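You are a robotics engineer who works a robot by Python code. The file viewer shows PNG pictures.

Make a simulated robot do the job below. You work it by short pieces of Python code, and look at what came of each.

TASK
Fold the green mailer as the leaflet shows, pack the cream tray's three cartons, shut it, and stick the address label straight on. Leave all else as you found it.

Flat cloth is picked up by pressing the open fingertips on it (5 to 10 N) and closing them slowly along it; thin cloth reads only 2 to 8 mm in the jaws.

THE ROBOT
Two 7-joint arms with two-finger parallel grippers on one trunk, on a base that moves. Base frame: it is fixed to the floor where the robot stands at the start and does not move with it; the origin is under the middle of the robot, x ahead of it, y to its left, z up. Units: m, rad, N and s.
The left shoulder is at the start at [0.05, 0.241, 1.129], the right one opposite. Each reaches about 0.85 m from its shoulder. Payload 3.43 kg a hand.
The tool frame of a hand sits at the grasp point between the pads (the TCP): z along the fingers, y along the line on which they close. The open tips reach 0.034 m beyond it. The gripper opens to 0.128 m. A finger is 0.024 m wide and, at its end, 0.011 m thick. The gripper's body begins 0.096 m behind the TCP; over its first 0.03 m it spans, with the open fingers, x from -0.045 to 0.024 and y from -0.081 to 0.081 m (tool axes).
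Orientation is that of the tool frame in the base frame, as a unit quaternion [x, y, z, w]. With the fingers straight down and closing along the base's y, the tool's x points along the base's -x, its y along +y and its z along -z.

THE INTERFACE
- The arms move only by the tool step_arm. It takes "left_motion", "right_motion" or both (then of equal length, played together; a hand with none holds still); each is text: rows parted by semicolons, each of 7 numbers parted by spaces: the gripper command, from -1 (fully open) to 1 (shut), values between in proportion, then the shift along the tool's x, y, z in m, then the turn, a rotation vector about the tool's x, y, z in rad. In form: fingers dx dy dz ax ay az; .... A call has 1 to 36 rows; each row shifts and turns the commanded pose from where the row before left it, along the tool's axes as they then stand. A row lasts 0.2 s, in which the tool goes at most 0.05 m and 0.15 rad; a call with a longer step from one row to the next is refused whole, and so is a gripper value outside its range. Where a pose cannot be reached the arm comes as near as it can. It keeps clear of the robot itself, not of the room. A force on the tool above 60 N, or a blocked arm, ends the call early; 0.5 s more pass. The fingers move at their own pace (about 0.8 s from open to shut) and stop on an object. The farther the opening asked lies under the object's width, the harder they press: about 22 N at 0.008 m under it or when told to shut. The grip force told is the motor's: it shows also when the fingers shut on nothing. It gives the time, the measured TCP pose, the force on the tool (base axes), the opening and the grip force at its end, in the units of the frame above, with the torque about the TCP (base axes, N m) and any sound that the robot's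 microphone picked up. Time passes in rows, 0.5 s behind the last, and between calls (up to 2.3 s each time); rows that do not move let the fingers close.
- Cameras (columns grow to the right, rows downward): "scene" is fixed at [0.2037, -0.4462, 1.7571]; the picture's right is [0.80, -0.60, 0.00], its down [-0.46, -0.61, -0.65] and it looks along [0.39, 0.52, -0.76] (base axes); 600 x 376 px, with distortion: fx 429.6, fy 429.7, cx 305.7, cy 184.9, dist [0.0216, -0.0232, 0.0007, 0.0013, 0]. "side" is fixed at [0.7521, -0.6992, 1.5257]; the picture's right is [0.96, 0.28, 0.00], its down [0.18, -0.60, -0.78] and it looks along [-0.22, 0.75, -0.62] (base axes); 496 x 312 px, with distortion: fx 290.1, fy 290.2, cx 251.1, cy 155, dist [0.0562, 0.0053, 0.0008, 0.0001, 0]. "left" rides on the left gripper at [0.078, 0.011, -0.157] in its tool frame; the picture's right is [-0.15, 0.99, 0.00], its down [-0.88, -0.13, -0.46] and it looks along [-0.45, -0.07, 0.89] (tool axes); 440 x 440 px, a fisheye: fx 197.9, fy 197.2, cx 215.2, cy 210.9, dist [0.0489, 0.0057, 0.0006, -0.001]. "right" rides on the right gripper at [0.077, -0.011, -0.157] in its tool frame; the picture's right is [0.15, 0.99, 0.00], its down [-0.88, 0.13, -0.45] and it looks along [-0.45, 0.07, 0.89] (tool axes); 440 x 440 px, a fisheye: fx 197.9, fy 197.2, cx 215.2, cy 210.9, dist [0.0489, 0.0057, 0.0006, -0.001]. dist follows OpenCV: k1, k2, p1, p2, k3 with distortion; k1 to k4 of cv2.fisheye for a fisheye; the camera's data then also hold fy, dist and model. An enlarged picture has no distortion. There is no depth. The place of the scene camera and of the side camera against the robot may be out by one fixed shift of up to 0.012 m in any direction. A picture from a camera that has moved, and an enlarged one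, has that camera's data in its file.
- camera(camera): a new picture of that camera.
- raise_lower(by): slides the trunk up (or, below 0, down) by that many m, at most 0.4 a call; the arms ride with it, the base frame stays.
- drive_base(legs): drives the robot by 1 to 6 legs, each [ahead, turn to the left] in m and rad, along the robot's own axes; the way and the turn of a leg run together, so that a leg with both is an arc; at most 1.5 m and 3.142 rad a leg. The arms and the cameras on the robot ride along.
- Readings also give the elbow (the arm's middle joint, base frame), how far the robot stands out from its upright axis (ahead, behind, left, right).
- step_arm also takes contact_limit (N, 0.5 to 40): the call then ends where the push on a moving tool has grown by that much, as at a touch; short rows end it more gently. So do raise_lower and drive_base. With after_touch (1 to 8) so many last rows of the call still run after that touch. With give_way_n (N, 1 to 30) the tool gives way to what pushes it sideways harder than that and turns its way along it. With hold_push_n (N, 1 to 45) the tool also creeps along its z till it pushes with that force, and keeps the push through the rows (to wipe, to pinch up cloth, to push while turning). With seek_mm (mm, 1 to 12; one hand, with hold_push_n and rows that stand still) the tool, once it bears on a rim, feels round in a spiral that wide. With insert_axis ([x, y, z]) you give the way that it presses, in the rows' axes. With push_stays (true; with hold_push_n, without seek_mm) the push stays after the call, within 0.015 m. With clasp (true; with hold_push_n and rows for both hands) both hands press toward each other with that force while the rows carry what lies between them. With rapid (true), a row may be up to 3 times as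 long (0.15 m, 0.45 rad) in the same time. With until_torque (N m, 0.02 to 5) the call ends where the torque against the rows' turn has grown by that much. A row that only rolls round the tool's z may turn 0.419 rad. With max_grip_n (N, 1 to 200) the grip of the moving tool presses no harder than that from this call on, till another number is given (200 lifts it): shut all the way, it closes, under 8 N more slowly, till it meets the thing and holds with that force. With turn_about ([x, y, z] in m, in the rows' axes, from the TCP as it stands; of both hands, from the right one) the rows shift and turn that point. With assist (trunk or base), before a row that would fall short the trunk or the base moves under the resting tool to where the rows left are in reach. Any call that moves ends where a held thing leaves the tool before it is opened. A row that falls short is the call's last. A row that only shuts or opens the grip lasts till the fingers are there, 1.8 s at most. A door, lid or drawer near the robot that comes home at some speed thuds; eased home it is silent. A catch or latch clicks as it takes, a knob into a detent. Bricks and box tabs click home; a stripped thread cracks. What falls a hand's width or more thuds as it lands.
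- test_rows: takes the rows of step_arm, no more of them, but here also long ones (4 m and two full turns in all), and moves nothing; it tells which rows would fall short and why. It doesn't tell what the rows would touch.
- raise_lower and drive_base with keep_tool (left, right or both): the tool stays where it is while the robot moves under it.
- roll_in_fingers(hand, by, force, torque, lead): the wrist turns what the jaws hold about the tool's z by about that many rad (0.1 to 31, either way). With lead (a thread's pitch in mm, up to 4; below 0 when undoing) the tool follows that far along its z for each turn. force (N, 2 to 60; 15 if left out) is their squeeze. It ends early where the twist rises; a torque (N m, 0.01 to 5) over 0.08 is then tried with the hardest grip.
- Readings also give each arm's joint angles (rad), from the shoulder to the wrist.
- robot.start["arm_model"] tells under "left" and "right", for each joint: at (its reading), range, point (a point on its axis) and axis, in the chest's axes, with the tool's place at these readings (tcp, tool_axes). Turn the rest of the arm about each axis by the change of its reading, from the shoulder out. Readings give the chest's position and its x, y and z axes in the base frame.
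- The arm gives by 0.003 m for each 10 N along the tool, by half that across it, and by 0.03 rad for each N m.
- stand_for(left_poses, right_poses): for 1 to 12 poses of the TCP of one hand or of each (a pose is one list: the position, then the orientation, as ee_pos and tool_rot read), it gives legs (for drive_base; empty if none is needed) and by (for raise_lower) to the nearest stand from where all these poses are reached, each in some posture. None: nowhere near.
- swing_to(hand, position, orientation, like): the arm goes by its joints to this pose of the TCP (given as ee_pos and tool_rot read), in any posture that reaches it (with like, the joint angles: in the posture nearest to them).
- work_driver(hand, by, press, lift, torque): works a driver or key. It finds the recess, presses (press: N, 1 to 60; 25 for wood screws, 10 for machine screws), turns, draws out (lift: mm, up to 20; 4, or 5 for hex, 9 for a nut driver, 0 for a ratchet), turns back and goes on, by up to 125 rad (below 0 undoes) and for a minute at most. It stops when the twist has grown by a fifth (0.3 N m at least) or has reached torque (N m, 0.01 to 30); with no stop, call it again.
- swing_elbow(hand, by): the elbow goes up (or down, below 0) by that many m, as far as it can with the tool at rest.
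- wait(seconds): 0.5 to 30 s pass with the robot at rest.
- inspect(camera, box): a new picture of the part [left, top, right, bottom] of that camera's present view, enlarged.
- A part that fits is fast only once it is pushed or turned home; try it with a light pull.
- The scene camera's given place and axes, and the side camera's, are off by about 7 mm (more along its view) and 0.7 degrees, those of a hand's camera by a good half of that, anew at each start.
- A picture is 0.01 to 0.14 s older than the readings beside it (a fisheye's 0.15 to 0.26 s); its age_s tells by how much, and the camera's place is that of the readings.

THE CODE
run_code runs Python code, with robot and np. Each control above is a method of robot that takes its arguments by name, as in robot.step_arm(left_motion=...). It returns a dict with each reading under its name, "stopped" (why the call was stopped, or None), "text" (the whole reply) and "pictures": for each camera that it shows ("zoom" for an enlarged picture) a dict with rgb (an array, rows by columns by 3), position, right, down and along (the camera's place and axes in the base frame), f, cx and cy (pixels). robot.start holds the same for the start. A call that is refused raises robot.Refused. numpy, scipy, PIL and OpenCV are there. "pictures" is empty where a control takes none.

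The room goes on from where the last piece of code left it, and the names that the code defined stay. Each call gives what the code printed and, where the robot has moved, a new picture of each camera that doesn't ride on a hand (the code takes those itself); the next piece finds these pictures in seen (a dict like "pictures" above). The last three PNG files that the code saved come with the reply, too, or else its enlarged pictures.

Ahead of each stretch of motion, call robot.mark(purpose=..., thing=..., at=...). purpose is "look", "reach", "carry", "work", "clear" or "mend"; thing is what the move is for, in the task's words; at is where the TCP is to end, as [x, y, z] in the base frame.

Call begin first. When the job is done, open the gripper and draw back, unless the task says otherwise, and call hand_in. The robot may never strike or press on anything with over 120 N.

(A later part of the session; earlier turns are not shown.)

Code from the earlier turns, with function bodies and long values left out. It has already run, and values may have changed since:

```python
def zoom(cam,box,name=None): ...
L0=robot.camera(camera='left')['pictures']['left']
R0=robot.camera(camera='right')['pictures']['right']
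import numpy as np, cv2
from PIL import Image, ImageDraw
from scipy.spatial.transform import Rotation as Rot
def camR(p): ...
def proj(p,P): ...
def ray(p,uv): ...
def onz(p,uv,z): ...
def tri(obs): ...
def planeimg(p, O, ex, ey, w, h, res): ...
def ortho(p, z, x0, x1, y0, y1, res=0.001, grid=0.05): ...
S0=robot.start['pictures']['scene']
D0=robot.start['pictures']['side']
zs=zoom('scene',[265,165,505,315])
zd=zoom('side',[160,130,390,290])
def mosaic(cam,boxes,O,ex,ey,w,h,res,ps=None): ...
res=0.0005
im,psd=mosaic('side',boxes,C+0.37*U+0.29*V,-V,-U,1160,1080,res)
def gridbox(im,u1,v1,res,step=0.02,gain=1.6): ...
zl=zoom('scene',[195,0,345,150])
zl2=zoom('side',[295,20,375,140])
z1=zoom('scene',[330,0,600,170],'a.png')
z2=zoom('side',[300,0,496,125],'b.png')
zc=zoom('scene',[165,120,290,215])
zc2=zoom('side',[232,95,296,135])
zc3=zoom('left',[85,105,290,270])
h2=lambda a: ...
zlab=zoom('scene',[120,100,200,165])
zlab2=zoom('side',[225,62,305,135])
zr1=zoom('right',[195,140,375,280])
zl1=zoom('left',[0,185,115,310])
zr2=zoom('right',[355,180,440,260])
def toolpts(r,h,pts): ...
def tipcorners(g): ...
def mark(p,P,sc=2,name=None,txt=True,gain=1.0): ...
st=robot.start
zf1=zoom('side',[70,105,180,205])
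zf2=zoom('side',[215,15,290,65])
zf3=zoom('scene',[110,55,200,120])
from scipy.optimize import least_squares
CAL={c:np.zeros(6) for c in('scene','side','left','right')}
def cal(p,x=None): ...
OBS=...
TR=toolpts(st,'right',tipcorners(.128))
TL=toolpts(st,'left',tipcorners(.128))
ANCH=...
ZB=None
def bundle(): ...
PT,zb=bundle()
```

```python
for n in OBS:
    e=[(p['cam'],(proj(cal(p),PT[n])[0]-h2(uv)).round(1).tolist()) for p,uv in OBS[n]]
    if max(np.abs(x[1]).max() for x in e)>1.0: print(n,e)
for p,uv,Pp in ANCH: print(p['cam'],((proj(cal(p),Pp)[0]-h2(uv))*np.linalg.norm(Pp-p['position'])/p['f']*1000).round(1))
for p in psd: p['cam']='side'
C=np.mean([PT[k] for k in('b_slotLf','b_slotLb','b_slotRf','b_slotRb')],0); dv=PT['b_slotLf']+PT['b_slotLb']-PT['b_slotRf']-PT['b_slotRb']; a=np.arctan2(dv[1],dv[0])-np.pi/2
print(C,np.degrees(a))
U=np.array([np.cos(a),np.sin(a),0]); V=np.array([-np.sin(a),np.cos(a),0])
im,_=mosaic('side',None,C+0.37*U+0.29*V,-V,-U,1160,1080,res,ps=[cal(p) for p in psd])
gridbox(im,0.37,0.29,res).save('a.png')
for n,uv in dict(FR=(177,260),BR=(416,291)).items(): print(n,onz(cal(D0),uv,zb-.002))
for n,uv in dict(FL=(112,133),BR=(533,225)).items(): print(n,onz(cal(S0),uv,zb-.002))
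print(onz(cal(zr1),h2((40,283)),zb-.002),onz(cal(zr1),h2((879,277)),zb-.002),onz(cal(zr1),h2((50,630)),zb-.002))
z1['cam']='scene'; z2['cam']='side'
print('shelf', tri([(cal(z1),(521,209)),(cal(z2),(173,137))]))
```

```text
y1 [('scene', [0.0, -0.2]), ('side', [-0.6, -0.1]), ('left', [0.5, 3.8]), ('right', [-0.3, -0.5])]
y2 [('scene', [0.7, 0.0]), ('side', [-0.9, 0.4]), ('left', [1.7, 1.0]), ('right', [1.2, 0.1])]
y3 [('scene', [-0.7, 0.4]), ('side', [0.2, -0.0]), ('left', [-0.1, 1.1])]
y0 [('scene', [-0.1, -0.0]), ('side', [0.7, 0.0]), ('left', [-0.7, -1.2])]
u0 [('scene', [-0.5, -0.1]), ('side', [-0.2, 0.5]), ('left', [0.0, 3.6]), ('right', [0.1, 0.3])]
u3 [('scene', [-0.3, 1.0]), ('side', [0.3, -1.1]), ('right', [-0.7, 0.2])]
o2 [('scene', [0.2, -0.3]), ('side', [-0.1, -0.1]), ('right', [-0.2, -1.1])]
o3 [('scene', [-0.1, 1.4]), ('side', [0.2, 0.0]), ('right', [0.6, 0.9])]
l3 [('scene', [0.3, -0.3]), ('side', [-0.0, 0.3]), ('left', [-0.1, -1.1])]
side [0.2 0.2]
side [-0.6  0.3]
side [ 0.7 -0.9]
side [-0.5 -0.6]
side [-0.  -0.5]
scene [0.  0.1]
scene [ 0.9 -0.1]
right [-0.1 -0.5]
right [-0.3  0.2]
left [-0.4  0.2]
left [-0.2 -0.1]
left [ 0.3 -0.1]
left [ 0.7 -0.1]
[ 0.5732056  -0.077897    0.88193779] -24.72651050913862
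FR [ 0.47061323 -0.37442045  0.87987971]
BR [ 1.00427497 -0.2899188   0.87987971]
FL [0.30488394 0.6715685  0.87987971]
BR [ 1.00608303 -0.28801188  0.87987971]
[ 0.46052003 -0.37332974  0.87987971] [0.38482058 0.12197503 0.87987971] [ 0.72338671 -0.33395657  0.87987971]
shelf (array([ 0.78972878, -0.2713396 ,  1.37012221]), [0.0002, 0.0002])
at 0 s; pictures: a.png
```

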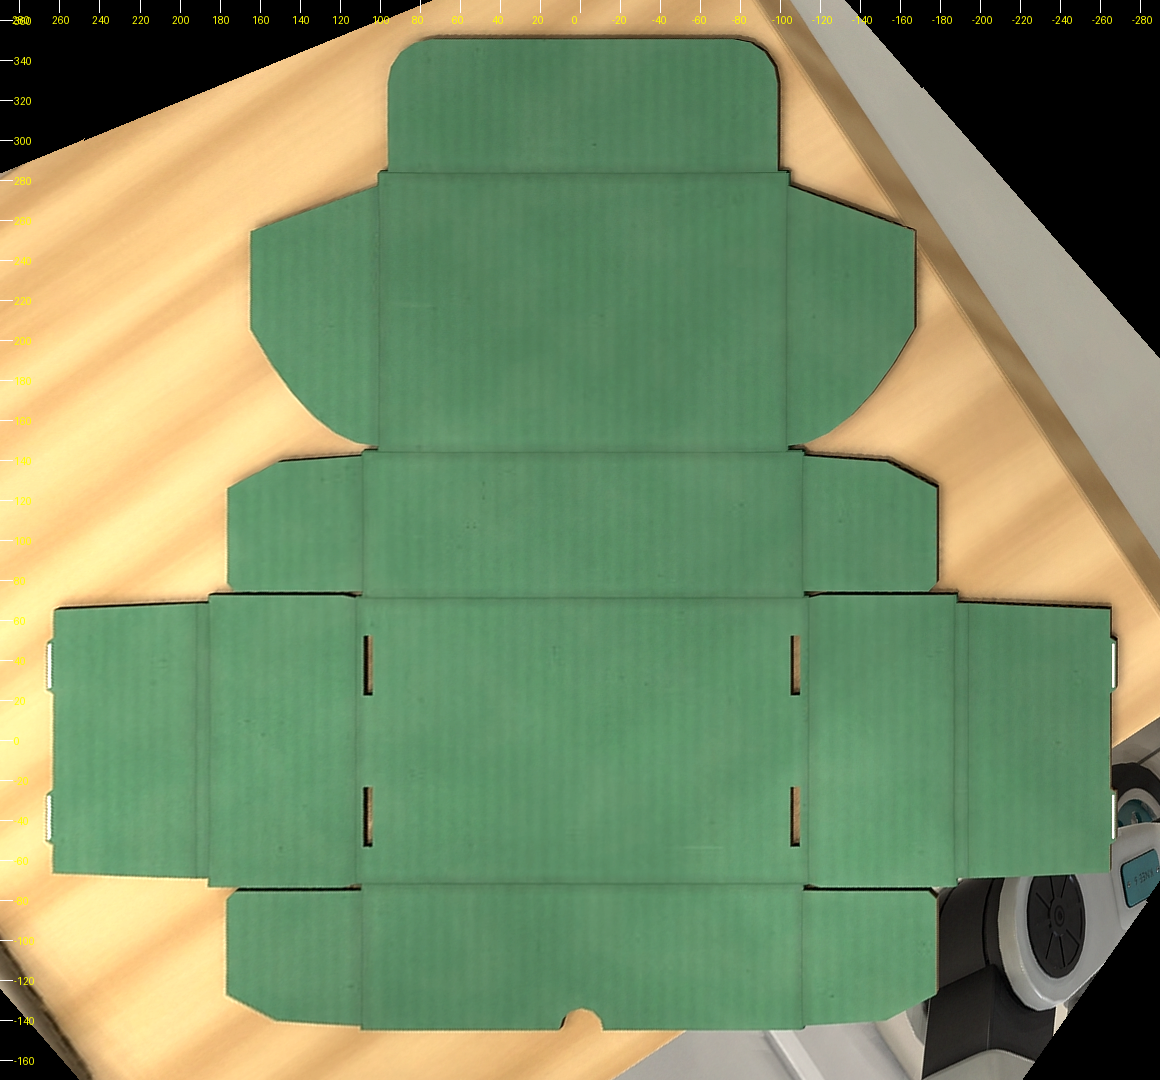

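```python
lib2 = r'''
from scipy.spatial.transform import Slerp
AM=robot.start['arm_model']
def fk(h,q):
    m=AM[h]; R=np.eye(3); t=np.zeros(3); pts=[]; axs=[]
    for i in range(7):
        p=np.array(m['point'][i]); a=np.array(m['axis'][i]); a=a/np.linalg.norm(a)
        pts.append(R@p+t); axs.append(R@a)
        Ri=Rot.from_rotvec(a*(q[i]-m['at'][i])).as_matrix()
        t=t+R@(p-Ri@p); R=R@Ri
    T=np.array(m['tool_axes']).T
    return R@np.array(m['tcp'])+t, R@T, np.array(pts), np.array(axs)
def chest_of(r): return np.array(r['chest position']), np.array(r['chest axes']).T
def chest_xy(x,y,hd,z=1.129): return np.array([x,y,z]), Rot.from_euler('z',hd).as_matrix()
def ik(h,P,R,q0,chest,it=60):
    c,Rc=chest; P=Rc.T@(P-c); R=Rc.T@R; q=np.array(q0,float); rg=np.array(AM[h]['range']); lo,hi=rg[:,0]+.04,rg[:,1]-.04
    for k in range(it):
        p,Rt,pts,ax=fk(h,q); e=np.r_[P-p,0.3*Rot.from_matrix(R@Rt.T).as_rotvec()]
        if np.linalg.norm(e)<2e-4 and k>3: break
        J=np.vstack([np.cross(ax,p-pts).T,0.3*ax.T]); w=np.ones(7)
        for _ in range(3):
            Jw=J*w; Ji=Jw.T@np.linalg.inv(Jw@Jw.T+3e-4*np.eye(6)); dq=w*(Ji@e)
            g=-np.clip(0.3-(hi-q),0,None)+np.clip(0.3-(q-lo),0,None); dq+=0.3*w*((np.eye(7)-Ji@Jw)@g)*(k<it-15)
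            bad=((q+dq>hi)|(q+dq<lo))&(w>0.5)
            if not bad.any(): break
            w[bad]=0.05
        s=np.abs(dq).max(); q=np.clip(q+dq*min(1,0.3/max(s,1e-9)),lo,hi)
    p,Rt,pts,ax=fk(h,q); e=np.linalg.norm(P-p)+0.3*np.linalg.norm(Rot.from_matrix(R@Rt.T).as_rotvec())
    return q,e,pts@Rc.T+c
def unit(v): v=np.array(v,float); return v/np.linalg.norm(v)
def Rzx(z,x):
    z=unit(z); x=np.array(x,float); x=unit(x-z*(x@z)); return np.array([x,np.cross(z,x),z]).T
def Rzy(z,y):
    z=unit(z); y=np.array(y,float); y=unit(y-z*(y@z)); return np.array([np.cross(y,z),y,z]).T
class Fr:
    def __init__(s,O,a): s.O=np.array(O,float); s.a=a; s.R=Rot.from_euler('z',a).as_matrix()
    def w(s,p): return s.O+np.array(p,float)@s.R.T/1000
    def b(s,P): return (np.array(P,float)-s.O)@s.R*1000
    def pose(s,tip,R,off=(0,0,34)):
        Rw=s.R@R; return (s.w(tip)-Rw@np.array(off,float)/1000, Rw)
def dirn(az,tilt):
    # tool z: leaning 'tilt' deg from straight down, pointing toward azimuth az (deg)
    az,tilt=np.radians([az,tilt]); return np.array([np.sin(tilt)*np.cos(az),np.sin(tilt)*np.sin(az),-np.cos(tilt)])
def gcmd(gap): return float(np.clip(1-2*gap/0.128,-1,1))
def pose_of(r,h): return np.array(r[h+'_ee_pos']), Rot.from_quat(r[h+'_tool_rot']).as_matrix()
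def seg_n(a,b,v,w): return max(1,int(np.ceil(max(np.linalg.norm(b[0]-a[0])/v,np.linalg.norm(Rot.from_matrix(a[1].T@b[1]).as_rotvec())/w)-1e-6)))
def interp(a,b,s):
    return (a[0]+(b[0]-a[0])*s, a[1]@Rot.from_rotvec(Rot.from_matrix(a[1].T@b[1]).as_rotvec()*s).as_matrix())
def dense(start,wps,v=0.04,w=0.14):
    # wps: list of (pose, grip[, v]); gives list of (P,R,grip), one for each row
    out=[]; a=start
    for wp in wps:
        b,g=wp[0],wp[1]; n=seg_n(a,b,wp[2] if len(wp)>2 else v,w)
        out+=[interp(a,b,(i+1)/n)+(g,) for i in range(n)]; a=b
    return out
def rows(start,path):
    s=[]; P,R=start[:2]
    for P2,R2,g in path:
        d=R.T@(P2-P); rv=Rot.from_matrix(R.T@R2).as_rotvec()
        s.append('%.4f '%g+' '.join('%.5f'%x for x in np.r_[d,rv])); P,R=P2,R2
    return '; '.join(s)
def trace(h,path,q0,chest,verbose=False):
    q=np.array(q0,float); rg=np.array(AM[h]['range']); out=[]
    for p in path:
        q,e,pts=ik(h,p[0],p[1],q,chest); out.append((q,e,pts,np.minimum(q-rg[:,0],rg[:,1]-q)))
        if verbose: print(q.round(2),round(e,4),pts[3].round(2))
    return out
'''
open('lib2.py','w').write(lib2); exec(lib2)
C0=C-0.001*V; a0=a
B0=Fr(C0,a0); B1=Fr(C0+0.05*np.array([0.151,-0.988,0]),a0)
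print(fk('left',st['left_joint angles'])[0]+st['chest position'],st['left_ee_pos'])
keysL={'hold_front':B1.pose((-20,0,0),Rzx(dirn(-15,45),(-1,0,-1))),
 'hold_up':B1.pose((0,30,0),Rzx(dirn(-90,15),(-1,0,0))),
 'hold_left':B1.pose((0,50,0),Rzx(dirn(-90,40),(-1,0,0))),
 'earLb':B1.pose((90,160,40),Rzx(dirn(-90,45),(-1,0,0))),
 'wallL':B1.pose((0,240,10),Rzx(dirn(-90,55),(-1,0,0))),
 'gripL':B1.pose((0,110,30),Rzx(dirn(0,10),(-1,0,0)))}
keysR={'flap':B1.pose((240,-150,-10),Rzx(dirn(80,70),(0,0,1))),
 'flap2':B1.pose((240,-150,-10),Rzx(dirn(80,70),(-1,0,0))),
 'back':B1.pose((90,-90,60),Rzx(dirn(100,60),(-1,0,0))),
 'front':B1.pose((-130,-90,-15),Rzx(dirn(20,55),(-1,0,0))),
 'earRb':B1.pose((90,-160,40),Rzx(dirn(90,45),(-1,0,0))),
 'wallR':B1.pose((0,-250,-10),Rzx(dirn(90,55),(-1,0,0))),
 'gripR':B1.pose((0,-110,30),Rzx(dirn(0,10),(-1,0,0)))}
for base in [(0,0,0),(0.10,0,0),(0.10,-0.009,-0.17),(0.12,-0.02,-0.3)]:
    ch=chest_xy(*base); print('BASE',base)
    for h,K in (('left',keysL),('right',keysR)):
        for k,p in K.items():
            t=trace(h,dense(pose_of(st,h),[(p,0)],v=0.1,w=0.4),st[h+'_joint angles'],ch)[-1]
            print('  ',h,k,round(t[1],3),t[0].round(2),'elbow',t[2][3].round(2),'marg',t[3].min().round(2))
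```

```text
[0.40041801 0.49210245 1.11537587] [0.4004, 0.4926, 1.116]
BASE (0, 0, 0)
   left hold_front 0.218 [-1.11  2.53  1.03  1.98  0.86 -0.54  1.5 ] elbow [0.29 0.41 1.24] marg 0.04
   left hold_up 0.347 [-1.11  2.53  1.12  1.55  2.12 -0.89  0.56] elbow [0.29 0.41 1.24] marg 0.04
   left hold_left 0.312 [-1.11  2.53  0.96  1.42  2.74 -0.81  0.04] elbow [0.29 0.41 1.23] marg 0.04
   left earLb 0.384 [-1.11  2.53  0.97  1.11  2.82 -0.98 -0.09] elbow [0.29 0.41 1.24] marg 0.04
   left wallL 0.315 [-1.11  2.53  0.92  1.06  2.82 -1.17 -0.24] elbow [0.29 0.41 1.23] marg 0.04
   left gripL 0.278 [-1.11  2.53  1.17  1.58  1.79 -1.    0.67] elbow [0.29 0.41 1.24] marg 0.04
   right flap 0.05 [ 1.29  0.61 -1.76  0.17  0.    1.27 -1.79] elbow [ 0.3  -0.4   1.05] marg 0.14
   right flap2 0.088 [ 0.95  0.53  0.05  0.6  -1.74  1.36 -2.96] elbow [ 0.28 -0.4   0.99] marg 0.04
   right back 0.0 [ 1.32  0.85 -1.25  0.9  -0.75  1.33 -2.91] elbow [ 0.26 -0.46  1.08] marg 0.09
   right front 0.034 [ 1.82  0.37 -2.34  2.47 -2.69  1.71 -0.14] elbow [ 0.34 -0.34  1.19] marg 0.04
   right earRb 0.0 [ 1.75  1.06 -1.92  1.2  -0.67  1.08 -2.83] elbow [ 0.22 -0.5   1.15] marg 0.17
   right wallR 0.0 [ 0.14  1.26 -0.14  1.52 -0.96  1.22 -2.89] elbow [ 0.08 -0.54  1.04] marg 0.11
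   right gripR 0.0 [ 2.08  0.64 -2.15  1.64 -1.34  1.26 -1.83] elbow [ 0.28 -0.41  1.25] marg 0.42
BASE (0.1, 0, 0)
   left hold_front 0.181 [-1.11  2.53  1.06  2.23  0.74 -0.7   1.69] elbow [0.39 0.41 1.24] marg 0.04
   left hold_up 0.276 [-1.11  2.53  1.16  1.76  2.06 -0.89  0.73] elbow [0.39 0.41 1.24] marg 0.04
   left hold_left 0.223 [-1.11  2.53  0.98  1.62  2.68 -0.76  0.14] elbow [0.39 0.41 1.24] marg 0.04
   left earLb 0.273 [-1.11  2.53  0.96  1.26  2.82 -1.   -0.06] elbow [0.39 0.41 1.24] marg 0.04
   left wallL 0.212 [-1.11  2.53  0.89  1.21  2.82 -1.18 -0.24] elbow [0.39 0.41 1.23] marg 0.04
   left gripL 0.208 [-1.11  2.53  1.23  1.8   1.74 -1.07  0.86] elbow [0.39 0.4  1.24] marg 0.04
   right flap 0.0 [ 1.43  0.99 -2.04  0.81  0.2   1.1  -1.94] elbow [ 0.33 -0.49  1.09] marg 0.52
   right flap2 0.022 [ 0.66  0.63  0.14  0.93 -1.57  1.47 -2.96] elbow [ 0.32 -0.42  0.94] marg 0.04
   right back 0.0 [ 1.61  1.22 -1.79  1.47 -0.47  1.05 -2.96] elbow [ 0.27 -0.53  1.13] marg 0.05
   right front 0.102 [ 1.77 -0.25 -2.41  2.47 -2.29  1.97  0.5 ] elbow [ 0.44 -0.15  1.17] marg 0.04
   right earRb 0.0 [ 2.05  1.37 -2.18  1.67 -0.79  0.99 -2.72] elbow [ 0.22 -0.54  1.15] marg 0.29
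   right wallR 0.0 [ 2.46  2.02 -2.46  1.82 -1.    1.27 -2.88] elbow [ 0.08 -0.53  1.02] marg 0.1
   right gripR 0.0 [ 2.22  0.81 -2.18  2.07 -1.41  1.27 -1.58] elbow [ 0.34 -0.45  1.26] marg 0.38
BASE (0.1, -0.009, -0.17)
   left hold_front 0.0 [ 1.06  0.43 -1.29  2.18  0.52 -1.47  1.21] elbow [0.46 0.29 0.99] marg 0.34
   left hold_up 0.166 [-1.11  2.53  1.1   1.71  2.09 -0.96  0.75] elbow [0.45 0.34 1.24] marg 0.04
   left hold_left 0.106 [-1.11  2.53  0.86  1.57  2.75 -0.81  0.1 ] elbow [0.46 0.34 1.23] marg 0.04
   left earLb 0.163 [-1.11  2.53  0.88  1.16  2.82 -1.12 -0.08] elbow [0.46 0.34 1.23] marg 0.04
   left wallL 0.148 [-1.11  2.36  0.8   1.23  2.82 -1.24 -0.27] elbow [0.43 0.39 1.22] marg 0.04
   left gripL 0.1 [-1.11  2.53  1.18  1.77  1.76 -1.16  0.9 ] elbow [0.45 0.34 1.24] marg 0.04
   right flap 0.0 [ 1.36  0.63 -1.91  0.5   0.09  1.2  -1.85] elbow [ 0.33 -0.46  1.07] marg 0.46
   right flap2 0.038 [ 0.85  0.48 -0.12  0.81 -1.57  1.4  -2.96] elbow [ 0.3  -0.43  0.96] marg 0.04
   right back 0.0 [ 1.53  0.91 -1.68  1.31 -0.51  1.09 -2.93] elbow [ 0.27 -0.52  1.12] marg 0.07
   right front 0.07 [ 1.82 -0.17 -2.32  2.47 -2.45  1.87  0.21] elbow [ 0.41 -0.24  1.19] marg 0.04
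   right earRb 0.0 [ 1.8   1.07 -1.95  1.53 -0.73  0.97 -2.73] elbow [ 0.22 -0.54  1.16] marg 0.27
   right wallR 0.0 [ 0.17  1.39 -0.35  1.76 -0.83  1.08 -2.95] elbow [ 0.09 -0.56  1.07] marg 0.05
   right gripR 0.0 [ 2.15  0.53 -2.11  1.89 -1.34  1.21 -1.66] elbow [ 0.32 -0.44  1.27] marg 0.45
BASE (0.12, -0.02, -0.3)
   left hold_front 0.0 [ 1.07  0.6  -1.33  2.37  0.5  -1.55  1.37] elbow [0.51 0.28 1.01] marg 0.15
   left hold_up 0.065 [-1.11  2.53  1.05  1.75  2.08 -1.    0.82] elbow [0.52 0.28 1.24] marg 0.04
   left hold_left 0.0 [ 0.89  0.59 -0.67  1.6   1.58 -1.61  0.64] elbow [0.49 0.29 0.98] marg 0.4
   left earLb 0.082 [-1.11  2.47  0.8   1.15  2.82 -1.19 -0.09] elbow [0.51 0.3  1.23] marg 0.04
   left wallL 0.0 [ 0.95  0.84 -0.65  1.04  1.98 -1.78  0.02] elbow [0.48 0.35 1.02] marg 0.23
   left gripL 0.005 [-1.11  2.53  1.14  1.84  1.75 -1.24  1.02] elbow [0.52 0.28 1.24] marg 0.04
   right flap 0.0 [ 1.35  0.44 -1.87  0.41  0.02  1.23 -1.82] elbow [ 0.33 -0.46  1.06] marg 0.37
   right flap2 0.04 [ 0.92  0.36 -0.24  0.78 -1.57  1.37 -2.96] elbow [ 0.3  -0.44  0.97] marg 0.04
   right back 0.0 [ 1.54  0.74 -1.69  1.27 -0.5   1.08 -2.93] elbow [ 0.27 -0.52  1.12] marg 0.08
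   right front 0.053 [ 1.79 -0.22 -2.24  2.47 -2.5   1.87  0.11] elbow [ 0.4  -0.27  1.18] marg 0.04
   right earRb 0.0 [ 1.74  0.9  -1.88  1.5  -0.74  0.97 -2.71] elbow [ 0.22 -0.55  1.16] marg 0.29
   right wallR 0.0 [ 0.91  1.31 -1.11  1.75 -0.81  1.04 -2.94] elbow [ 0.09 -0.57  1.08] marg 0.06
   right gripR 0.0 [ 2.14  0.35 -2.08  1.84 -1.28  1.16 -1.69] elbow [ 0.31 -0.43  1.28] marg 0.48
at 0 s; pictures: none, as the robot has not moved
```

```python
def boxpts(x0,x1,y0,y1,z0,z1): return np.array([[x,y,z] for x in(x0,x1) for y in(y0,y1) for z in(z0,z1)],float)
EDG=[(0,1),(2,3),(4,5),(6,7),(0,2),(1,3),(4,6),(5,7),(0,4),(1,5),(2,6),(3,7)]
def handboxes(gap):
    g=gap*500
    return [(-12,12,g,g+11,-10,34),(-12,12,-g-11,-g,-10,34),(-12,12,g,g+16,-96,-10),(-12,12,-g-16,-g,-96,-10),
            (-45,24,-81,81,-126,-96),(-45,35,-70,70,-175,-126),(-45,45,-45,45,-200,-175),(-55,55,-55,55,-285,-200),(55,100,-32,32,-190,-147)]
def drawhand(p,pose,gap,sc=2,gain=1.4):
    im=Image.fromarray((p['rgb']*gain).clip(0,255).astype(np.uint8)); im=im.resize((im.width*sc,im.height*sc),Image.LANCZOS); d=ImageDraw.Draw(im)
    for b in handboxes(gap):
        uv=(proj(p,pose[0]+boxpts(*b)/1000@pose[1].T)+.5)*sc-.5
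        for i,j in EDG: d.line([*uv[i],*uv[j]],fill=(255,60,60))
    return im
def zoomc(cam,box,name=None,sc=2,gain=1.0):
    p=zoom(cam,box); p['cam']=cam
    if name:
        im=Image.fromarray((p['rgb']*gain).clip(0,255).astype(np.uint8)); im.resize((im.width*sc,im.height*sc),Image.LANCZOS).save(name)
    return cal(p)
p=zoomc('side',[0,0,300,200]); drawhand(p,pose_of(st,'right'),.128).save('a.png')
p=zoomc('scene',[40,0,220,115]); drawhand(p,pose_of(st,'left'),.128).save('b.png')
p=zoomc('scene',[300,215,540,376]); drawhand(p,pose_of(st,'right'),.128).save('c.png')
```

```text
at 0 s; pictures: a.png, b.png, c.png
```

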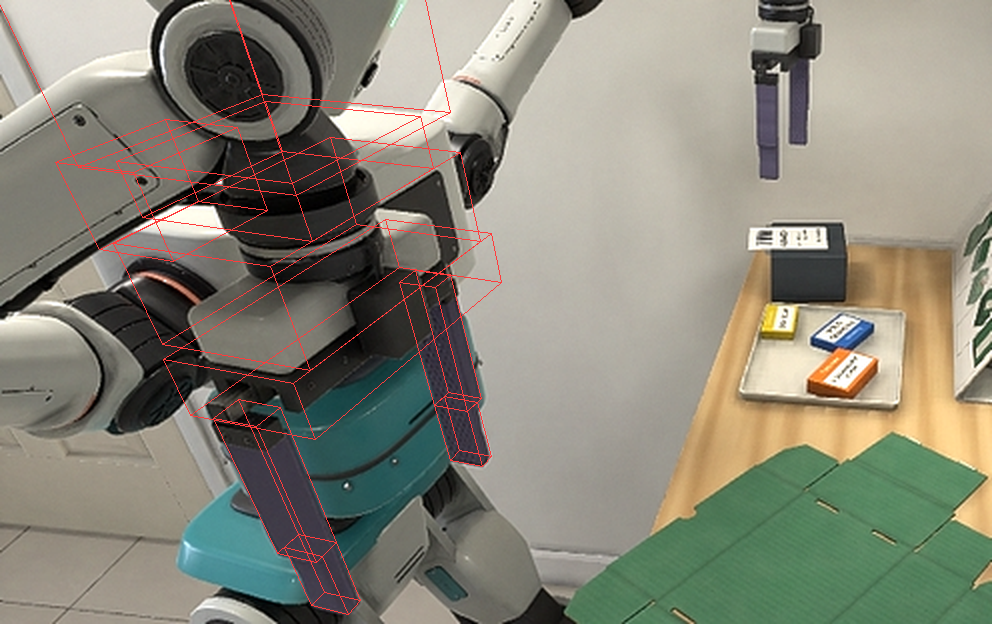

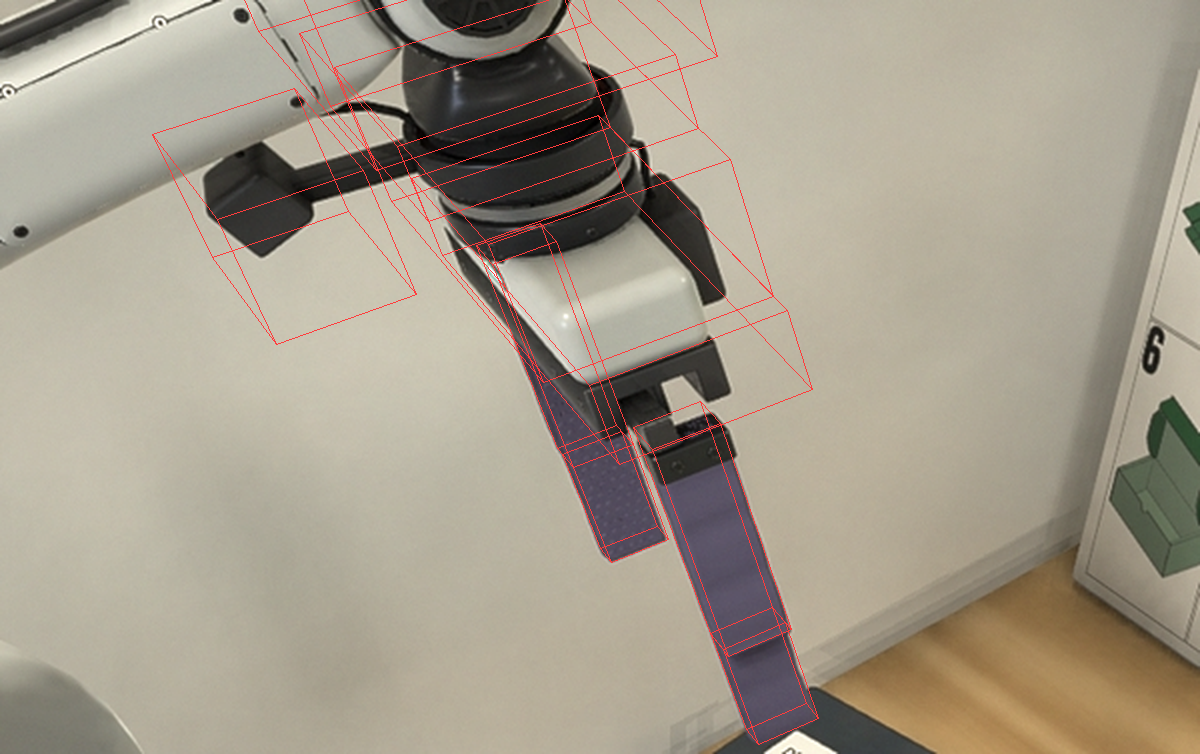

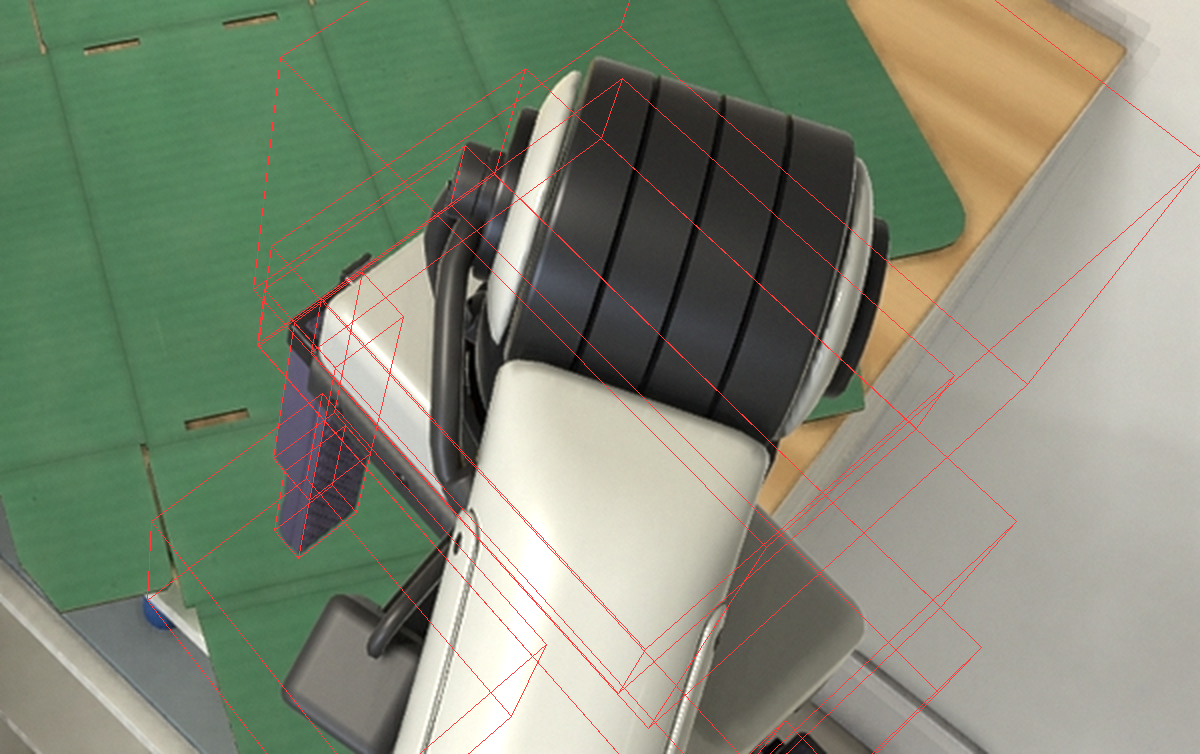

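```python
lib3 = r'''
def handboxes(gap,h='right'):
    g=gap*500; cy=11 if h=='left' else -11
    return [(-12,12,g,g+11,-10,34),(-12,12,-g-11,-g,-10,34),(-12,12,g,g+17,-96,-10),(-12,12,-g-17,-g,-96,-10),
            (-24,24,-66,66,-152,-96),(-45,-20,-30,30,-152,-96),(-34,34,-34,34,-200,-152),(-45,45,-45,45,-280,-200),(62,100,cy-19,cy+19,-187,-148)]
HN=['tip+','tip-','fing+','fing-','body','motor','flange','wrist','cam']
def H(R=None,t=(0,0,0)):
    M=np.eye(4); M[:3,3]=t
    if R is not None: M[:3,:3]=R
    return M
def Hy(a): return H(Rot.from_euler('y',-a,degrees=True).as_matrix())
def Hz(a): return H(Rot.from_euler('z',a,degrees=True).as_matrix())
def Tt(x,y=0,z=0): return H(None,(x,y,z))
def panels(A):
    # each panel: local x from its hinge outward, y along the hinge, z its inner face
    g=lambda k:A.get(k,0); o={}; F=Tt(0,0,-1)
    rect=lambda L,w:[(0,-w),(L,-w),(L,w),(0,w)]
    o['floor']=(F,[(-71.5,-113),(71.5,-113),(71.5,113),(-71.5,113)])
    ear=[(0,3),(64,3),(67.7,7),(67.7,55),(42,68),(0,71.5)]
    for n,az in (('front',180),('back',0)):
        M=F@Hz(az)@Tt(71.5)@Hy(g(n)); o[n]=(M,rect(73,110))
        for s in (1,-1):
            side='L' if (s>0)==(n=='back') else 'R'; k='ear'+n[0].upper()+side
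            o[k]=(M@Hz(90*s)@Tt(110)@Hy(g(k)),[(x,-s*y) for x,y in ear])
    M=o['back'][0]@Tt(73)@Hy(g('lid')); o['lid']=(M,rect(140,102))
    o['tuck']=(M@Tt(140)@Hy(g('tuck')),[(0,-98),(45,-98),(60,-92),(66.5,-77),(66.5,77),(60,92),(45,98),(0,98)])
    fl=[(0,2.5),(10,4),(20,9),(32,18),(47,36),(64,61),(64,110.5),(0,133.5)]
    for s,k in ((1,'flapL'),(-1,'flapR')): o[k]=(M@Hz(90*s)@Tt(102)@Hy(g(k)),[(x,-s*y) for x,y in fl])
    for s,k in ((1,'L'),(-1,'R')):
        M=F@Hz(90*s)@Tt(113)@Hy(g('out'+k)); o['out'+k]=(M,rect(74,73.3))
        M=M@Tt(74)@Hy(g('strip'+k)); o['strip'+k]=(M,rect(6.2,68))
        M=M@Tt(6.2)@Hy(g('in'+k)); o['in'+k]=(M,[(0,-68),(71.5,-66.3),(71.5,66.3),(0,68)])
    return o
def pan3(M,pts): pts=np.array(pts,float); return np.c_[pts,np.zeros(len(pts)),np.ones(len(pts))]@M.T[:,:3]
_sc={}
def samp(k,poly,step=4):
    if k not in _sc:
        poly=np.array(poly,float); pts=[]
        for a,b in zip(poly,np.roll(poly,-1,0)):
            n=int(np.linalg.norm(b-a)/2)+1; pts+=[a+(b-a)*i/n for i in range(n)]
        lo,hi=poly.min(0),poly.max(0)
        for x in np.arange(lo[0],hi[0],step):
            for y in np.arange(lo[1],hi[1],step):
                if cv2.pointPolygonTest(poly.astype(np.float32),(float(x),float(y)),False)>0: pts.append((x,y))
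        _sc[k]=np.array(pts,float)
    return _sc[k]
def sdbox(Q,b):
    c=np.array([b[0]+b[1],b[2]+b[3],b[4]+b[5]])/2; e=np.array([b[1]-b[0],b[3]-b[2],b[5]-b[4]])/2
    d=np.abs(Q-c)-e; return np.linalg.norm(np.maximum(d,0),axis=1)+np.minimum(d.max(1),0)
def handdist(Pw,pose,gap,h):
    Q=(Pw-pose[0])@pose[1]*1000; ds=[sdbox(Q,b).min() for b in handboxes(gap,h)]; i=int(np.argmin(ds)); return ds[i],HN[i]
def clear(B,A,pose,gap,h,thr=15,only=None):
    out={}
    for k,(M,poly) in panels(A).items():
        if only and k not in only: continue
        d,n=handdist(B.w(pan3(M,samp(k,poly))),pose,gap,h)
        if d-1<thr: out[k]=(round(d-1,1),n)
    return out
def handpts(pose,gap,h):
    pts=[]
    for b in handboxes(gap,h):
        c=boxpts(*b)
        for i,j in EDG:
            n=int(np.linalg.norm(c[i]-c[j])/6)+1; pts+=[c[i]+(c[j]-c[i])*k/n for k in range(n+1)]
    return pose[0]+np.array(pts)/1000@pose[1].T
TAB=Fr([0.465,-0.374,0.880],np.radians(8.7))
def tabledist(pose,gap,h): return round(float(sdbox(TAB.b(handpts(pose,gap,h)),(0,545,0,1060,-30,0)).min()),1)
def shelfdist(pose,gap,h): return round(float(sdbox(TAB.b(handpts(pose,gap,h)),(335,600,50,1060,490,900)).min()),1)
def hands(pl,gl,pr,gr): 
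    d,n=handdist(handpts(pl,gl,'left'),pr,gr,'right'); return round(d,1),n
def drawbox(p,B,A,sc=2,gain=1.4,keys=None):
    im=Image.fromarray((p['rgb']*gain).clip(0,255).astype(np.uint8)); im=im.resize((im.width*sc,im.height*sc),Image.LANCZOS); d=ImageDraw.Draw(im)
    for k,(M,poly) in panels(A).items():
        if keys and k not in keys: continue
        uv=(proj(p,B.w(pan3(M,poly)))+.5)*sc-.5; d.line([tuple(x) for x in uv]+[tuple(uv[0])],fill=(255,60,60))
    return im
def bestq(h,path,chest,n=30,seed=0):
    rng=np.random.default_rng(seed); rg=np.array(AM[h]['range']); res=[]
    for i in range(n):
        q0=np.array([rng.uniform(0.5,2.5),rng.uniform(0.3,1.3),rng.uniform(-2.3,-0.5),1.5,rng.uniform(-2.5,2.5),rng.choice([-1.2,1.2]),rng.uniform(-2.5,2.5)])
        q,e,pts=ik(h,path[0][0],path[0][1],q0,chest,it=80)
        if e>0.002: continue
        t=trace(h,path,q,chest); res.append((round(max(x[1] for x in t),3),-round(min(x[3].min() for x in t),2),q.round(2).tolist(),t[-1][0].round(2).tolist(),round(min(x[2][3][2] for x in t),2)))
    return sorted(res)
'''
open('lib3.py','w').write(lib3); exec(lib3)
drawbox(cal(zd),B0,{}).save('a.png')
for base in [(0.10,0,0),(0.10,-0.009,-0.17)]:
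    ch=chest_xy(*base); print('BASE',base)
    for h,K in (('left',keysL),('right',keysR)):
        for k,p in K.items():
            r=bestq(h,[p],ch,n=12); print(h,k,[(x[1],x[2],x[4]) for x in r[:2]])
```

```text
BASE (0.1, 0, 0)
left hold_front [(np.float64(-0.51), [1.16, 0.24, -1.39, 2.01, 0.58, -1.36, 1.18], np.float64(1.01)), (np.float64(-0.51), [1.47, 0.25, -1.67, 2.01, 0.69, -1.18, 1.43], np.float64(1.1))]
left hold_up [(np.float64(-0.38), [1.54, -0.02, -1.47, 1.05, 1.71, -1.49, 0.63], np.float64(1.12)), (np.float64(-0.38), [1.63, -0.02, -1.62, 1.05, -1.29, 1.4, -2.53], np.float64(1.15))]
left hold_left [(np.float64(-0.6), [1.45, 0.2, -1.48, 1.03, 2.1, -1.32, 0.3], np.float64(1.09)), (np.float64(-0.6), [1.46, 0.2, -1.51, 1.03, 2.12, -1.31, 0.3], np.float64(1.1))]
left earLb []
left wallL []
left gripL [(np.float64(-0.54), [1.72, 0.14, -1.62, 1.34, -1.55, 1.45, -2.37], np.float64(1.17)), (np.float64(-0.54), [1.73, 0.14, -1.64, 1.34, 1.61, -1.44, 0.78], np.float64(1.18))]
right flap [(np.float64(-0.78), [1.14, 1.01, -1.43, 0.81, -0.26, 1.11, -1.75], np.float64(1.06)), (np.float64(-0.78), [1.25, 1.01, -1.66, 0.81, -0.09, 1.1, -1.82], np.float64(1.07))]
right flap2 [(np.float64(-0.34), [1.5, 0.96, -2.21, 0.81, 0.34, 1.12, 2.66], np.float64(1.1)), (np.float64(-0.32), [1.52, 0.95, -2.26, 0.81, 0.38, 1.12, 2.65], np.float64(1.11))]
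right back [(np.float64(-0.7), [0.76, 1.07, -0.58, 1.47, 2.14, -1.31, 0.49], np.float64(1.03)), (np.float64(-0.4), [0.59, 0.77, -0.08, 1.47, 1.77, -1.61, 0.61], np.float64(0.95))]
right front []
right earRb [(np.float64(-0.71), [0.6, 1.25, -0.42, 1.67, 1.94, -1.3, 0.64], np.float64(1.05)), (np.float64(-0.63), [1.55, 1.41, -1.6, 1.67, 2.23, -1.06, 0.5], np.float64(1.13))]
right wallR [(np.float64(-0.6), [-0.55, 1.04, 0.65, 1.82, 2.05, -1.36, 0.31], np.float64(1.0)), (np.float64(-0.6), [-0.55, 1.04, 0.65, 1.82, 2.05, -1.36, 0.32], np.float64(1.0))]
right gripR [(np.float64(-0.45), [2.02, 0.88, -1.93, 2.07, 1.64, -1.43, 1.58], np.float64(1.21)), (np.float64(-0.44), [2.17, 0.83, -2.12, 2.07, -1.43, 1.31, -1.58], np.float64(1.25))]
BASE (0.1, -0.009, -0.17)
left hold_front [(np.float64(-0.34), [1.01, 0.42, -1.24, 2.18, 0.5, -1.49, 1.17], np.float64(0.98)), (np.float64(-0.34), [1.48, 0.47, -1.69, 2.18, 0.65, -1.25, 1.55], np.float64(1.1))]
left hold_up [(np.float64(-0.63), [1.84, 0.25, -1.94, 1.34, 2.11, -1.18, 0.68], np.float64(1.2)), (np.float64(-0.62), [1.61, 0.29, -1.59, 1.34, -1.34, 1.39, -2.37], np.float64(1.14))]
left hold_left [(np.float64(-0.77), [1.44, 0.52, -1.48, 1.32, 2.08, -1.23, 0.42], np.float64(1.09)), (np.float64(-0.63), [1.55, 0.52, -1.67, 1.32, 2.23, -1.15, 0.35], np.float64(1.12))]
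left earLb []
left wallL [(np.float64(-0.31), [1.38, 0.59, -1.44, 0.62, 2.39, -1.7, -0.23], np.float64(1.08)), (np.float64(-0.27), [1.6, 0.55, -2.18, 0.62, -0.15, 1.61, 2.74], np.float64(1.13))]
left gripL [(np.float64(-0.65), [1.94, 0.38, -1.92, 1.58, 1.78, -1.26, 0.88], np.float64(1.23)), (np.float64(-0.52), [1.7, 0.42, -1.6, 1.58, 1.56, -1.49, 0.9], np.float64(1.17))]
right flap [(np.float64(-0.46), [1.04, 0.53, -0.5, 0.5, 1.93, -1.36, 1.56], np.float64(1.01)), (np.float64(-0.46), [1.04, 0.54, -0.57, 0.5, 1.99, -1.35, 1.55], np.float64(1.01))]
right flap2 [(np.float64(-0.46), [1.04, 0.54, -0.55, 0.5, 1.97, -1.35, -0.08], np.float64(1.01)), (np.float64(-0.46), [1.06, 0.56, -0.68, 0.5, 2.1, -1.32, -0.09], np.float64(1.01))]
right back [(np.float64(-0.68), [1.04, 0.81, -0.84, 1.31, 2.09, -1.33, 0.47], np.float64(1.03)), (np.float64(-0.39), [0.92, 0.71, -0.58, 1.31, -1.24, 1.46, -2.61], np.float64(0.99))]
right front []
right earRb [(np.float64(-0.77), [1.33, 1.08, -1.29, 1.53, 2.09, -1.15, 0.57], np.float64(1.1)), (np.float64(-0.67), [1.5, 1.09, -1.52, 1.53, 2.2, -1.08, 0.52], np.float64(1.12))]
right wallR [(np.float64(-0.64), [0.04, 1.06, 0.07, 1.76, 1.96, -1.37, 0.39], np.float64(0.98)), (np.float64(-0.33), [1.44, 1.5, -1.76, 1.76, 2.54, -0.96, 0.03], np.float64(1.12))]
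right gripR [(np.float64(-0.54), [2.08, 0.56, -2.03, 1.89, -1.39, 1.28, -1.65], np.float64(1.25)), (np.float64(-0.49), [1.81, 0.63, -1.7, 1.89, 1.58, -1.51, 1.52], np.float64(1.19))]
at 0 s; pictures: a.png
```

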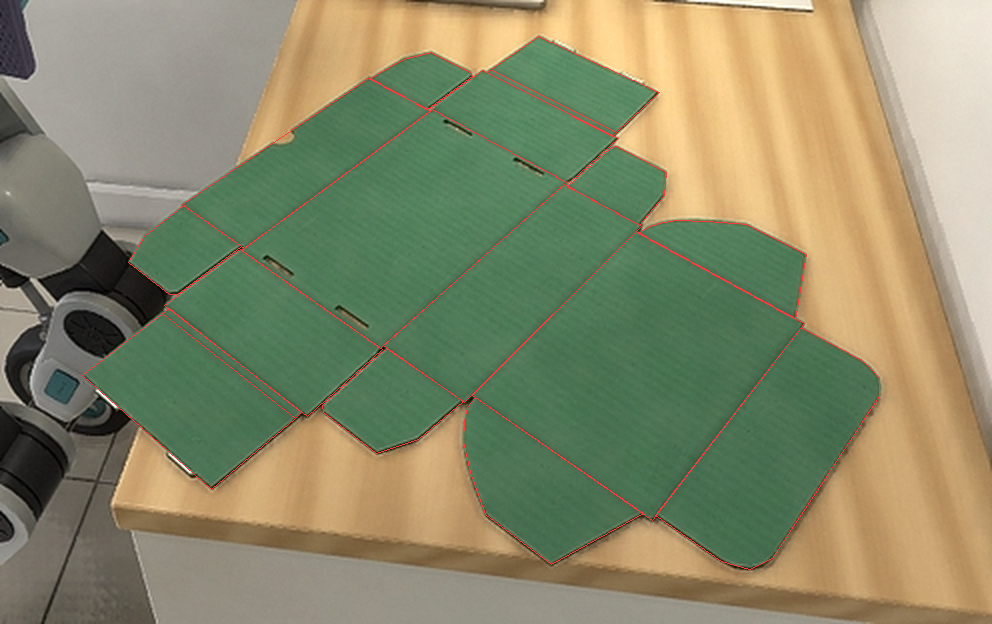

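```python
UP=(0,0,1)
B1=Fr(C0+0.058*np.array([0.151,-0.988,0]),a0)
def RR(az,tilt): return Rzx(dirn(az,tilt),dirn(az,tilt+90))   # camera on the upper side
def RD(az,tilt): return Rzx(dirn(az,tilt),-dirn(az,tilt+90))  # camera on the lower side
def tipc(R,n):
    # how far the shut fingertips reach from the tip's middle along n
    return max((R@np.array([x,y,0.]))@n for x in(-12,12) for y in(-11,11))
def wallpose(B,sgn,th,r,v,R):
    # tip bears on the outer face of the long wall (sgn +1 back, -1 front) folded by th, r from its hinge
    t=np.radians(th); e=np.array([sgn*np.cos(t),0,np.sin(t)]); n=np.array([-sgn*np.sin(t),0,np.cos(t)])
    cs=[R@np.array([x,y,0.]) for x in(-12,12) for y in(-11,11)]; d=np.array([c@n for c in cs]); w=np.exp((d-d.max())/2); c=(np.array(cs)*w[:,None]).sum(0)/w.sum()
    p=np.array([sgn*71.5,v,-1])+e*(r-c@e)-n*(1+d.max())
    return B.pose(p,R)
PB=[B1.pose((238,-200,-16),RR(70,80)),B1.pose((250,-126,-18),RR(70,80)),B1.pose((240,-118,25),RR(72,80)),B1.pose((205,-92,38),RR(78,80)),
    wallpose(B1,1,55,62,-92,RR(85,80))]+[wallpose(B1,1,t,60,-92,RR(88,78)) for t in (70,85,100,115,130)]
PF=[B1.pose((-150,-170,-20),RR(70,88))]+[wallpose(B1,-1,t,r,v,RR(az,tl)) for t,r,v,az,tl in ((-3,62,-98,70,88),(25,60,-92,70,85),(50,58,-90,70,80),(90,58,-90,70,72),(130,58,-90,70,68))]
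for p in PB: print('back',B1.b(p[0]+p[1][:,2]*.034).round(),tabledist(p,0,'right'),clear(B1,{},p,0,'right',only=['outR','inR','flapR','earBR']))
for p in PF: print('front',B1.b(p[0]+p[1][:,2]*.034).round(),tabledist(p,0,'right'),clear(B1,{},p,0,'right',only=['outR','inR']))
PE=[B1.pose((-90,-160,40),RR(85,60)),B1.pose((-30,-80,40),RR(85,60)),B1.pose((90,-160,40),RR(85,60)),B1.pose((30,-80,40),RR(85,60)),B1.pose((0,-240,-20),RR(90,80)),B1.pose((0,-100,120),RR(90,60)),B1.pose((0,-90,40),Rzx(dirn(20,15),(-1,0,0)))]
full=dense(PB[0],[(p,1) for p in PB[1:]+PF+PE],v=0.08,w=0.3)
for base in [(0.10,-0.009,-0.17)]:
    ch=chest_xy(*base)
    for x in bestq('right',[PB[0]]+full,ch,n=10): print(x)
    t=trace('right',dense(pose_of(st,'right'),[(PB[0],1)],v=.08,w=.3)+full,st['right_joint angles'],ch)
    for x in t: print(x[0].round(2),round(x[1],3),x[2][3].round(2))
```

```text
back [ 238. -200.  -16.] 70.4 {}
back [ 250. -126.  -18.] 15.3 {'flapR': (np.float64(-4.5), 'fing-')}
back [ 240. -118.   25.] 16.2 {'flapR': (np.float64(13.2), 'tip+')}
back [205. -92.  38.] 28.1 {}
back [119. -92.  37.] 21.5 {}
back [104. -92.  44.] 30.5 {}
back [ 89. -92.  54.] 38.5 {}
back [ 74. -92.  68.] 52.5 {}
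back [ 58. -92.  65.] 50.4 {}
back [ 45. -92.  57.] 42.3 {}
front [-150. -170.  -20.] 60.8 {}
front [-131.  -98.  -18.] 5.0 {}
front [-137.  -92.   11.] 8.1 {}
front [-121.  -90.   31.] 21.1 {}
front [-84. -90.  51.] 41.1 {}
front [-44. -90.  55.] 46.0 {}
(np.float64(0.0), np.float64(-0.04), [0.76, 0.57, -0.15, 0.69, 1.92, -1.3, 1.54], [1.4, 0.63, -1.19, 1.96, 1.29, -1.78, 1.52], np.float64(0.89))
(np.float64(0.0), np.float64(-0.04), [0.77, 0.61, -0.26, 0.69, 2.04, -1.26, 1.53], [1.41, 0.63, -1.2, 1.96, 1.3, -1.77, 1.52], np.float64(0.91))
(np.float64(0.0), np.float64(-0.04), [0.77, 0.63, -0.31, 0.69, 2.09, -1.24, 1.52], [1.41, 0.63, -1.2, 1.96, 1.3, -1.77, 1.52], np.float64(0.92))
(np.float64(0.0), np.float64(-0.04), [1.3, 0.81, -1.99, 0.69, -2.69, -1.11, 1.06], [2.02, 0.63, -1.92, 1.96, -1.52, 1.27, -1.57], np.float64(1.06))
(np.float64(0.0), np.float64(-0.04), [1.37, 0.78, -2.21, 0.69, -2.5, -1.14, 1.0], [2.02, 0.63, -1.92, 1.96, -1.52, 1.27, -1.57], np.float64(1.07))
(np.float64(0.0), np.float64(-0.04), [1.38, 0.77, -2.26, 0.69, -2.46, -1.15, 0.99], [2.02, 0.63, -1.92, 1.96, -1.52, 1.27, -1.57], np.float64(1.07))
(np.float64(0.005), np.float64(-0.04), [0.81, 0.69, -0.52, 0.69, 2.29, -1.19, 1.48], [1.43, 0.64, -1.23, 1.96, 1.31, -1.76, 1.52], np.float64(0.95))
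(np.float64(0.126), np.float64(-0.04), [1.06, 0.82, -1.36, 0.69, -0.1, 1.08, -1.9], [2.18, 0.57, -2.12, 1.96, -1.41, 1.12, -1.59], np.float64(0.99))
(np.float64(0.126), np.float64(-0.04), [1.14, 0.83, -1.56, 0.69, 0.08, 1.08, -1.96], [2.18, 0.57, -2.12, 1.96, -1.41, 1.12, -1.59], np.float64(1.01))
[ 2.45  0.96 -1.97  1.6  -0.88  1.86 -2.42] 0.0 [ 0.19 -0.52  1.27]
[ 2.35  0.98 -2.04  1.48 -0.8   1.75 -2.37] 0.0 [ 0.2  -0.52  1.25]
[ 2.22  0.99 -2.08  1.35 -0.69  1.65 -2.32] 0.0 [ 0.22 -0.53  1.23]
[ 2.07  1.   -2.09  1.22 -0.55  1.56 -2.28] 0.0 [ 0.23 -0.53  1.21]
[ 1.91  0.99 -2.09  1.09 -0.39  1.47 -2.25] 0.0 [ 0.24 -0.53  1.18]
[ 1.75  0.97 -2.06  0.98 -0.2   1.38 -2.21] 0.0 [ 0.25 -0.53  1.15]
[ 1.57  0.93 -2.02  0.87 -0.01  1.3  -2.17] 0.0 [ 0.26 -0.52  1.12]
[ 1.41  0.88 -1.97  0.78  0.18  1.2  -2.11] 0.0 [ 0.27 -0.51  1.09]
[ 1.26  0.81 -1.9   0.69  0.37  1.1  -2.06] 0.0 [ 0.28 -0.5   1.05]
[ 1.27  0.7  -1.88  0.71  0.38  0.96 -2.06] 0.0 [ 0.31 -0.48  1.05]
[ 1.39  0.77 -1.91  0.88  0.34  0.91 -2.  ] 0.0 [ 0.3  -0.49  1.08]
[ 1.44  0.8  -1.94  0.99  0.3   0.92 -1.99] 0.0 [ 0.3  -0.5   1.09]
[ 1.46  0.89 -1.95  1.17  0.27  0.89 -2.02] 0.0 [ 0.27 -0.52  1.1 ]
[ 1.47  0.97 -1.97  1.33  0.24  0.87 -2.05] 0.0 [ 0.25 -0.53  1.1 ]
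[ 1.53  0.98 -2.01  1.36  0.18  0.89 -1.99] 0.0 [ 0.25 -0.53  1.11]
[ 1.57  1.03 -2.02  1.45  0.17  0.85 -1.98] 0.0 [ 0.24 -0.54  1.12]
[ 1.61  1.08 -2.03  1.55  0.14  0.8  -1.95] 0.0 [ 0.22 -0.54  1.13]
[ 1.62  1.12 -2.03  1.62  0.14  0.77 -1.97] 0.0 [ 0.21 -0.55  1.13]
[ 1.6   1.15 -2.03  1.67  0.14  0.74 -2.  ] 0.0 [ 0.2  -0.55  1.12]
[ 1.41  1.37 -2.    1.95  0.29  0.6  -2.31] 0.0 [ 0.13 -0.56  1.11]
[ 1.17  1.52 -2.02  2.13  0.58  0.62 -2.81] 0.0 [ 0.08 -0.56  1.11]
[ 1.19  1.66 -2.27  2.19  0.59  0.76 -2.96] 0.043 [ 0.04 -0.56  1.12]
[-0.47  1.18 -0.46  2.23  0.39  0.38 -2.93] 0.0 [ 0.02 -0.53  1.01]
[-0.61  1.2  -0.26  2.38  0.36  0.23 -2.84] 0.0 [ 0.01 -0.53  1.02]
[-0.57  1.3  -0.16  2.46  0.39  0.08 -2.71] 0.0 [ 0.03 -0.54  1.05]
[ 0.17  1.51 -0.68  2.47  0.7  -0.06 -2.71] 0.0 [ 0.08 -0.56  1.1 ]
[ 2.09  1.4  -2.51  2.37  0.92 -0.03 -2.74] 0.0 [ 0.12 -0.57  1.15]
[ 2.07  1.43 -2.53  2.42  0.95 -0.09 -2.87] 0.065 [ 0.11 -0.57  1.14]
[ 2.07  1.44 -2.53  2.47  1.01 -0.2  -2.96] 0.126 [ 0.11 -0.57  1.14]
[ 2.11  1.28 -2.53  2.38  1.1  -0.1  -2.96] 0.095 [ 0.15 -0.56  1.17]
[ 2.15  1.16 -2.51  2.1  -0.29  0.34 -1.47] 0.0 [ 0.18 -0.55  1.19]
[ 2.01  1.19 -2.35  1.85 -0.3   0.58 -1.5 ] 0.0 [ 0.18 -0.55  1.17]
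[ 1.9   1.14 -2.25  1.55 -0.22  0.8  -1.6 ] 0.0 [ 0.2  -0.55  1.16]
[ 1.92  1.13 -2.26  1.72 -0.27  0.65 -1.52] 0.0 [ 0.2  -0.55  1.17]
[ 1.94  1.1  -2.27  1.86 -0.32  0.49 -1.44] 0.0 [ 0.21 -0.55  1.17]
[ 1.7   1.27 -2.12  1.8  -0.19  0.66 -1.74] 0.0 [ 0.16 -0.56  1.13]
[ 1.52  1.35 -2.06  1.66 -0.01  0.89 -2.03] 0.0 [ 0.14 -0.56  1.11]
[ 1.36  1.34 -2.07  1.45  0.14  1.17 -2.26] 0.0 [ 0.14 -0.56  1.1 ]
[ 1.59  1.41 -2.05  1.71 -0.1   0.93 -1.94] 0.0 [ 0.12 -0.57  1.12]
[ 1.78  1.38 -2.03  1.86 -0.36  0.79 -1.52] 0.0 [ 0.13 -0.56  1.14]
[ 1.98  1.25 -2.03  1.93 -0.58  0.75 -1.12] 0.0 [ 0.17 -0.56  1.17]
[ 2.    1.15 -2.02  1.87 -0.67  0.87 -1.22] 0.0 [ 0.19 -0.55  1.18]
[ 2.03  1.05 -2.02  1.83 -0.77  0.96 -1.31] 0.0 [ 0.22 -0.54  1.2 ]
[ 2.06  0.95 -2.02  1.81 -0.88  1.02 -1.4 ] 0.0 [ 0.24 -0.52  1.21]
[ 2.09  0.86 -2.03  1.82 -0.99  1.07 -1.47] 0.0 [ 0.26 -0.51  1.23]
[ 2.12  0.76 -2.05  1.85 -1.12  1.1  -1.53] 0.0 [ 0.28 -0.49  1.24]
[ 2.15  0.67 -2.08  1.9  -1.26  1.11 -1.57] 0.0 [ 0.29 -0.47  1.26]
[ 2.18  0.57 -2.12  1.96 -1.41  1.12 -1.59] 0.0 [ 0.31 -0.44  1.28]
at 0 s; pictures: none, as the robot has not moved
```

```python
print('cab foot',onz(cal(zr1),h2((72,150)),0.0),onz(cal(zr1),h2((715,145)),0.0))
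k1=zoomc('right',[235,30,350,125],'a.png',gain=1.8); k2=zoomc('left',[40,30,175,135],'b.png',gain=1.8); k3=zoomc('side',[90,160,210,312],'c.png',gain=1.5)
for nm,p,f in (('a.png',k1,0),('b.png',k2,0),('c.png',k3,0)):
    im=Image.open(nm); d=ImageDraw.Draw(im)
    for y in (0.14,-0.14):
        t=np.linspace(0,2*np.pi,30); P=np.c_[0.17+0.07*np.cos(t),np.full(30,y),0.43+0.07*np.sin(t)]
        uv=(proj(p,P)+.5)*2-.5; d.line([tuple(x) for x in uv],fill=(255,0,0))
    im.save(nm)
```

```text
cab foot [ 0.47700451 -0.35979833  0.        ] [0.31817606 0.67622898 0.        ]
at 0 s; pictures: a.png, b.png, c.png
```

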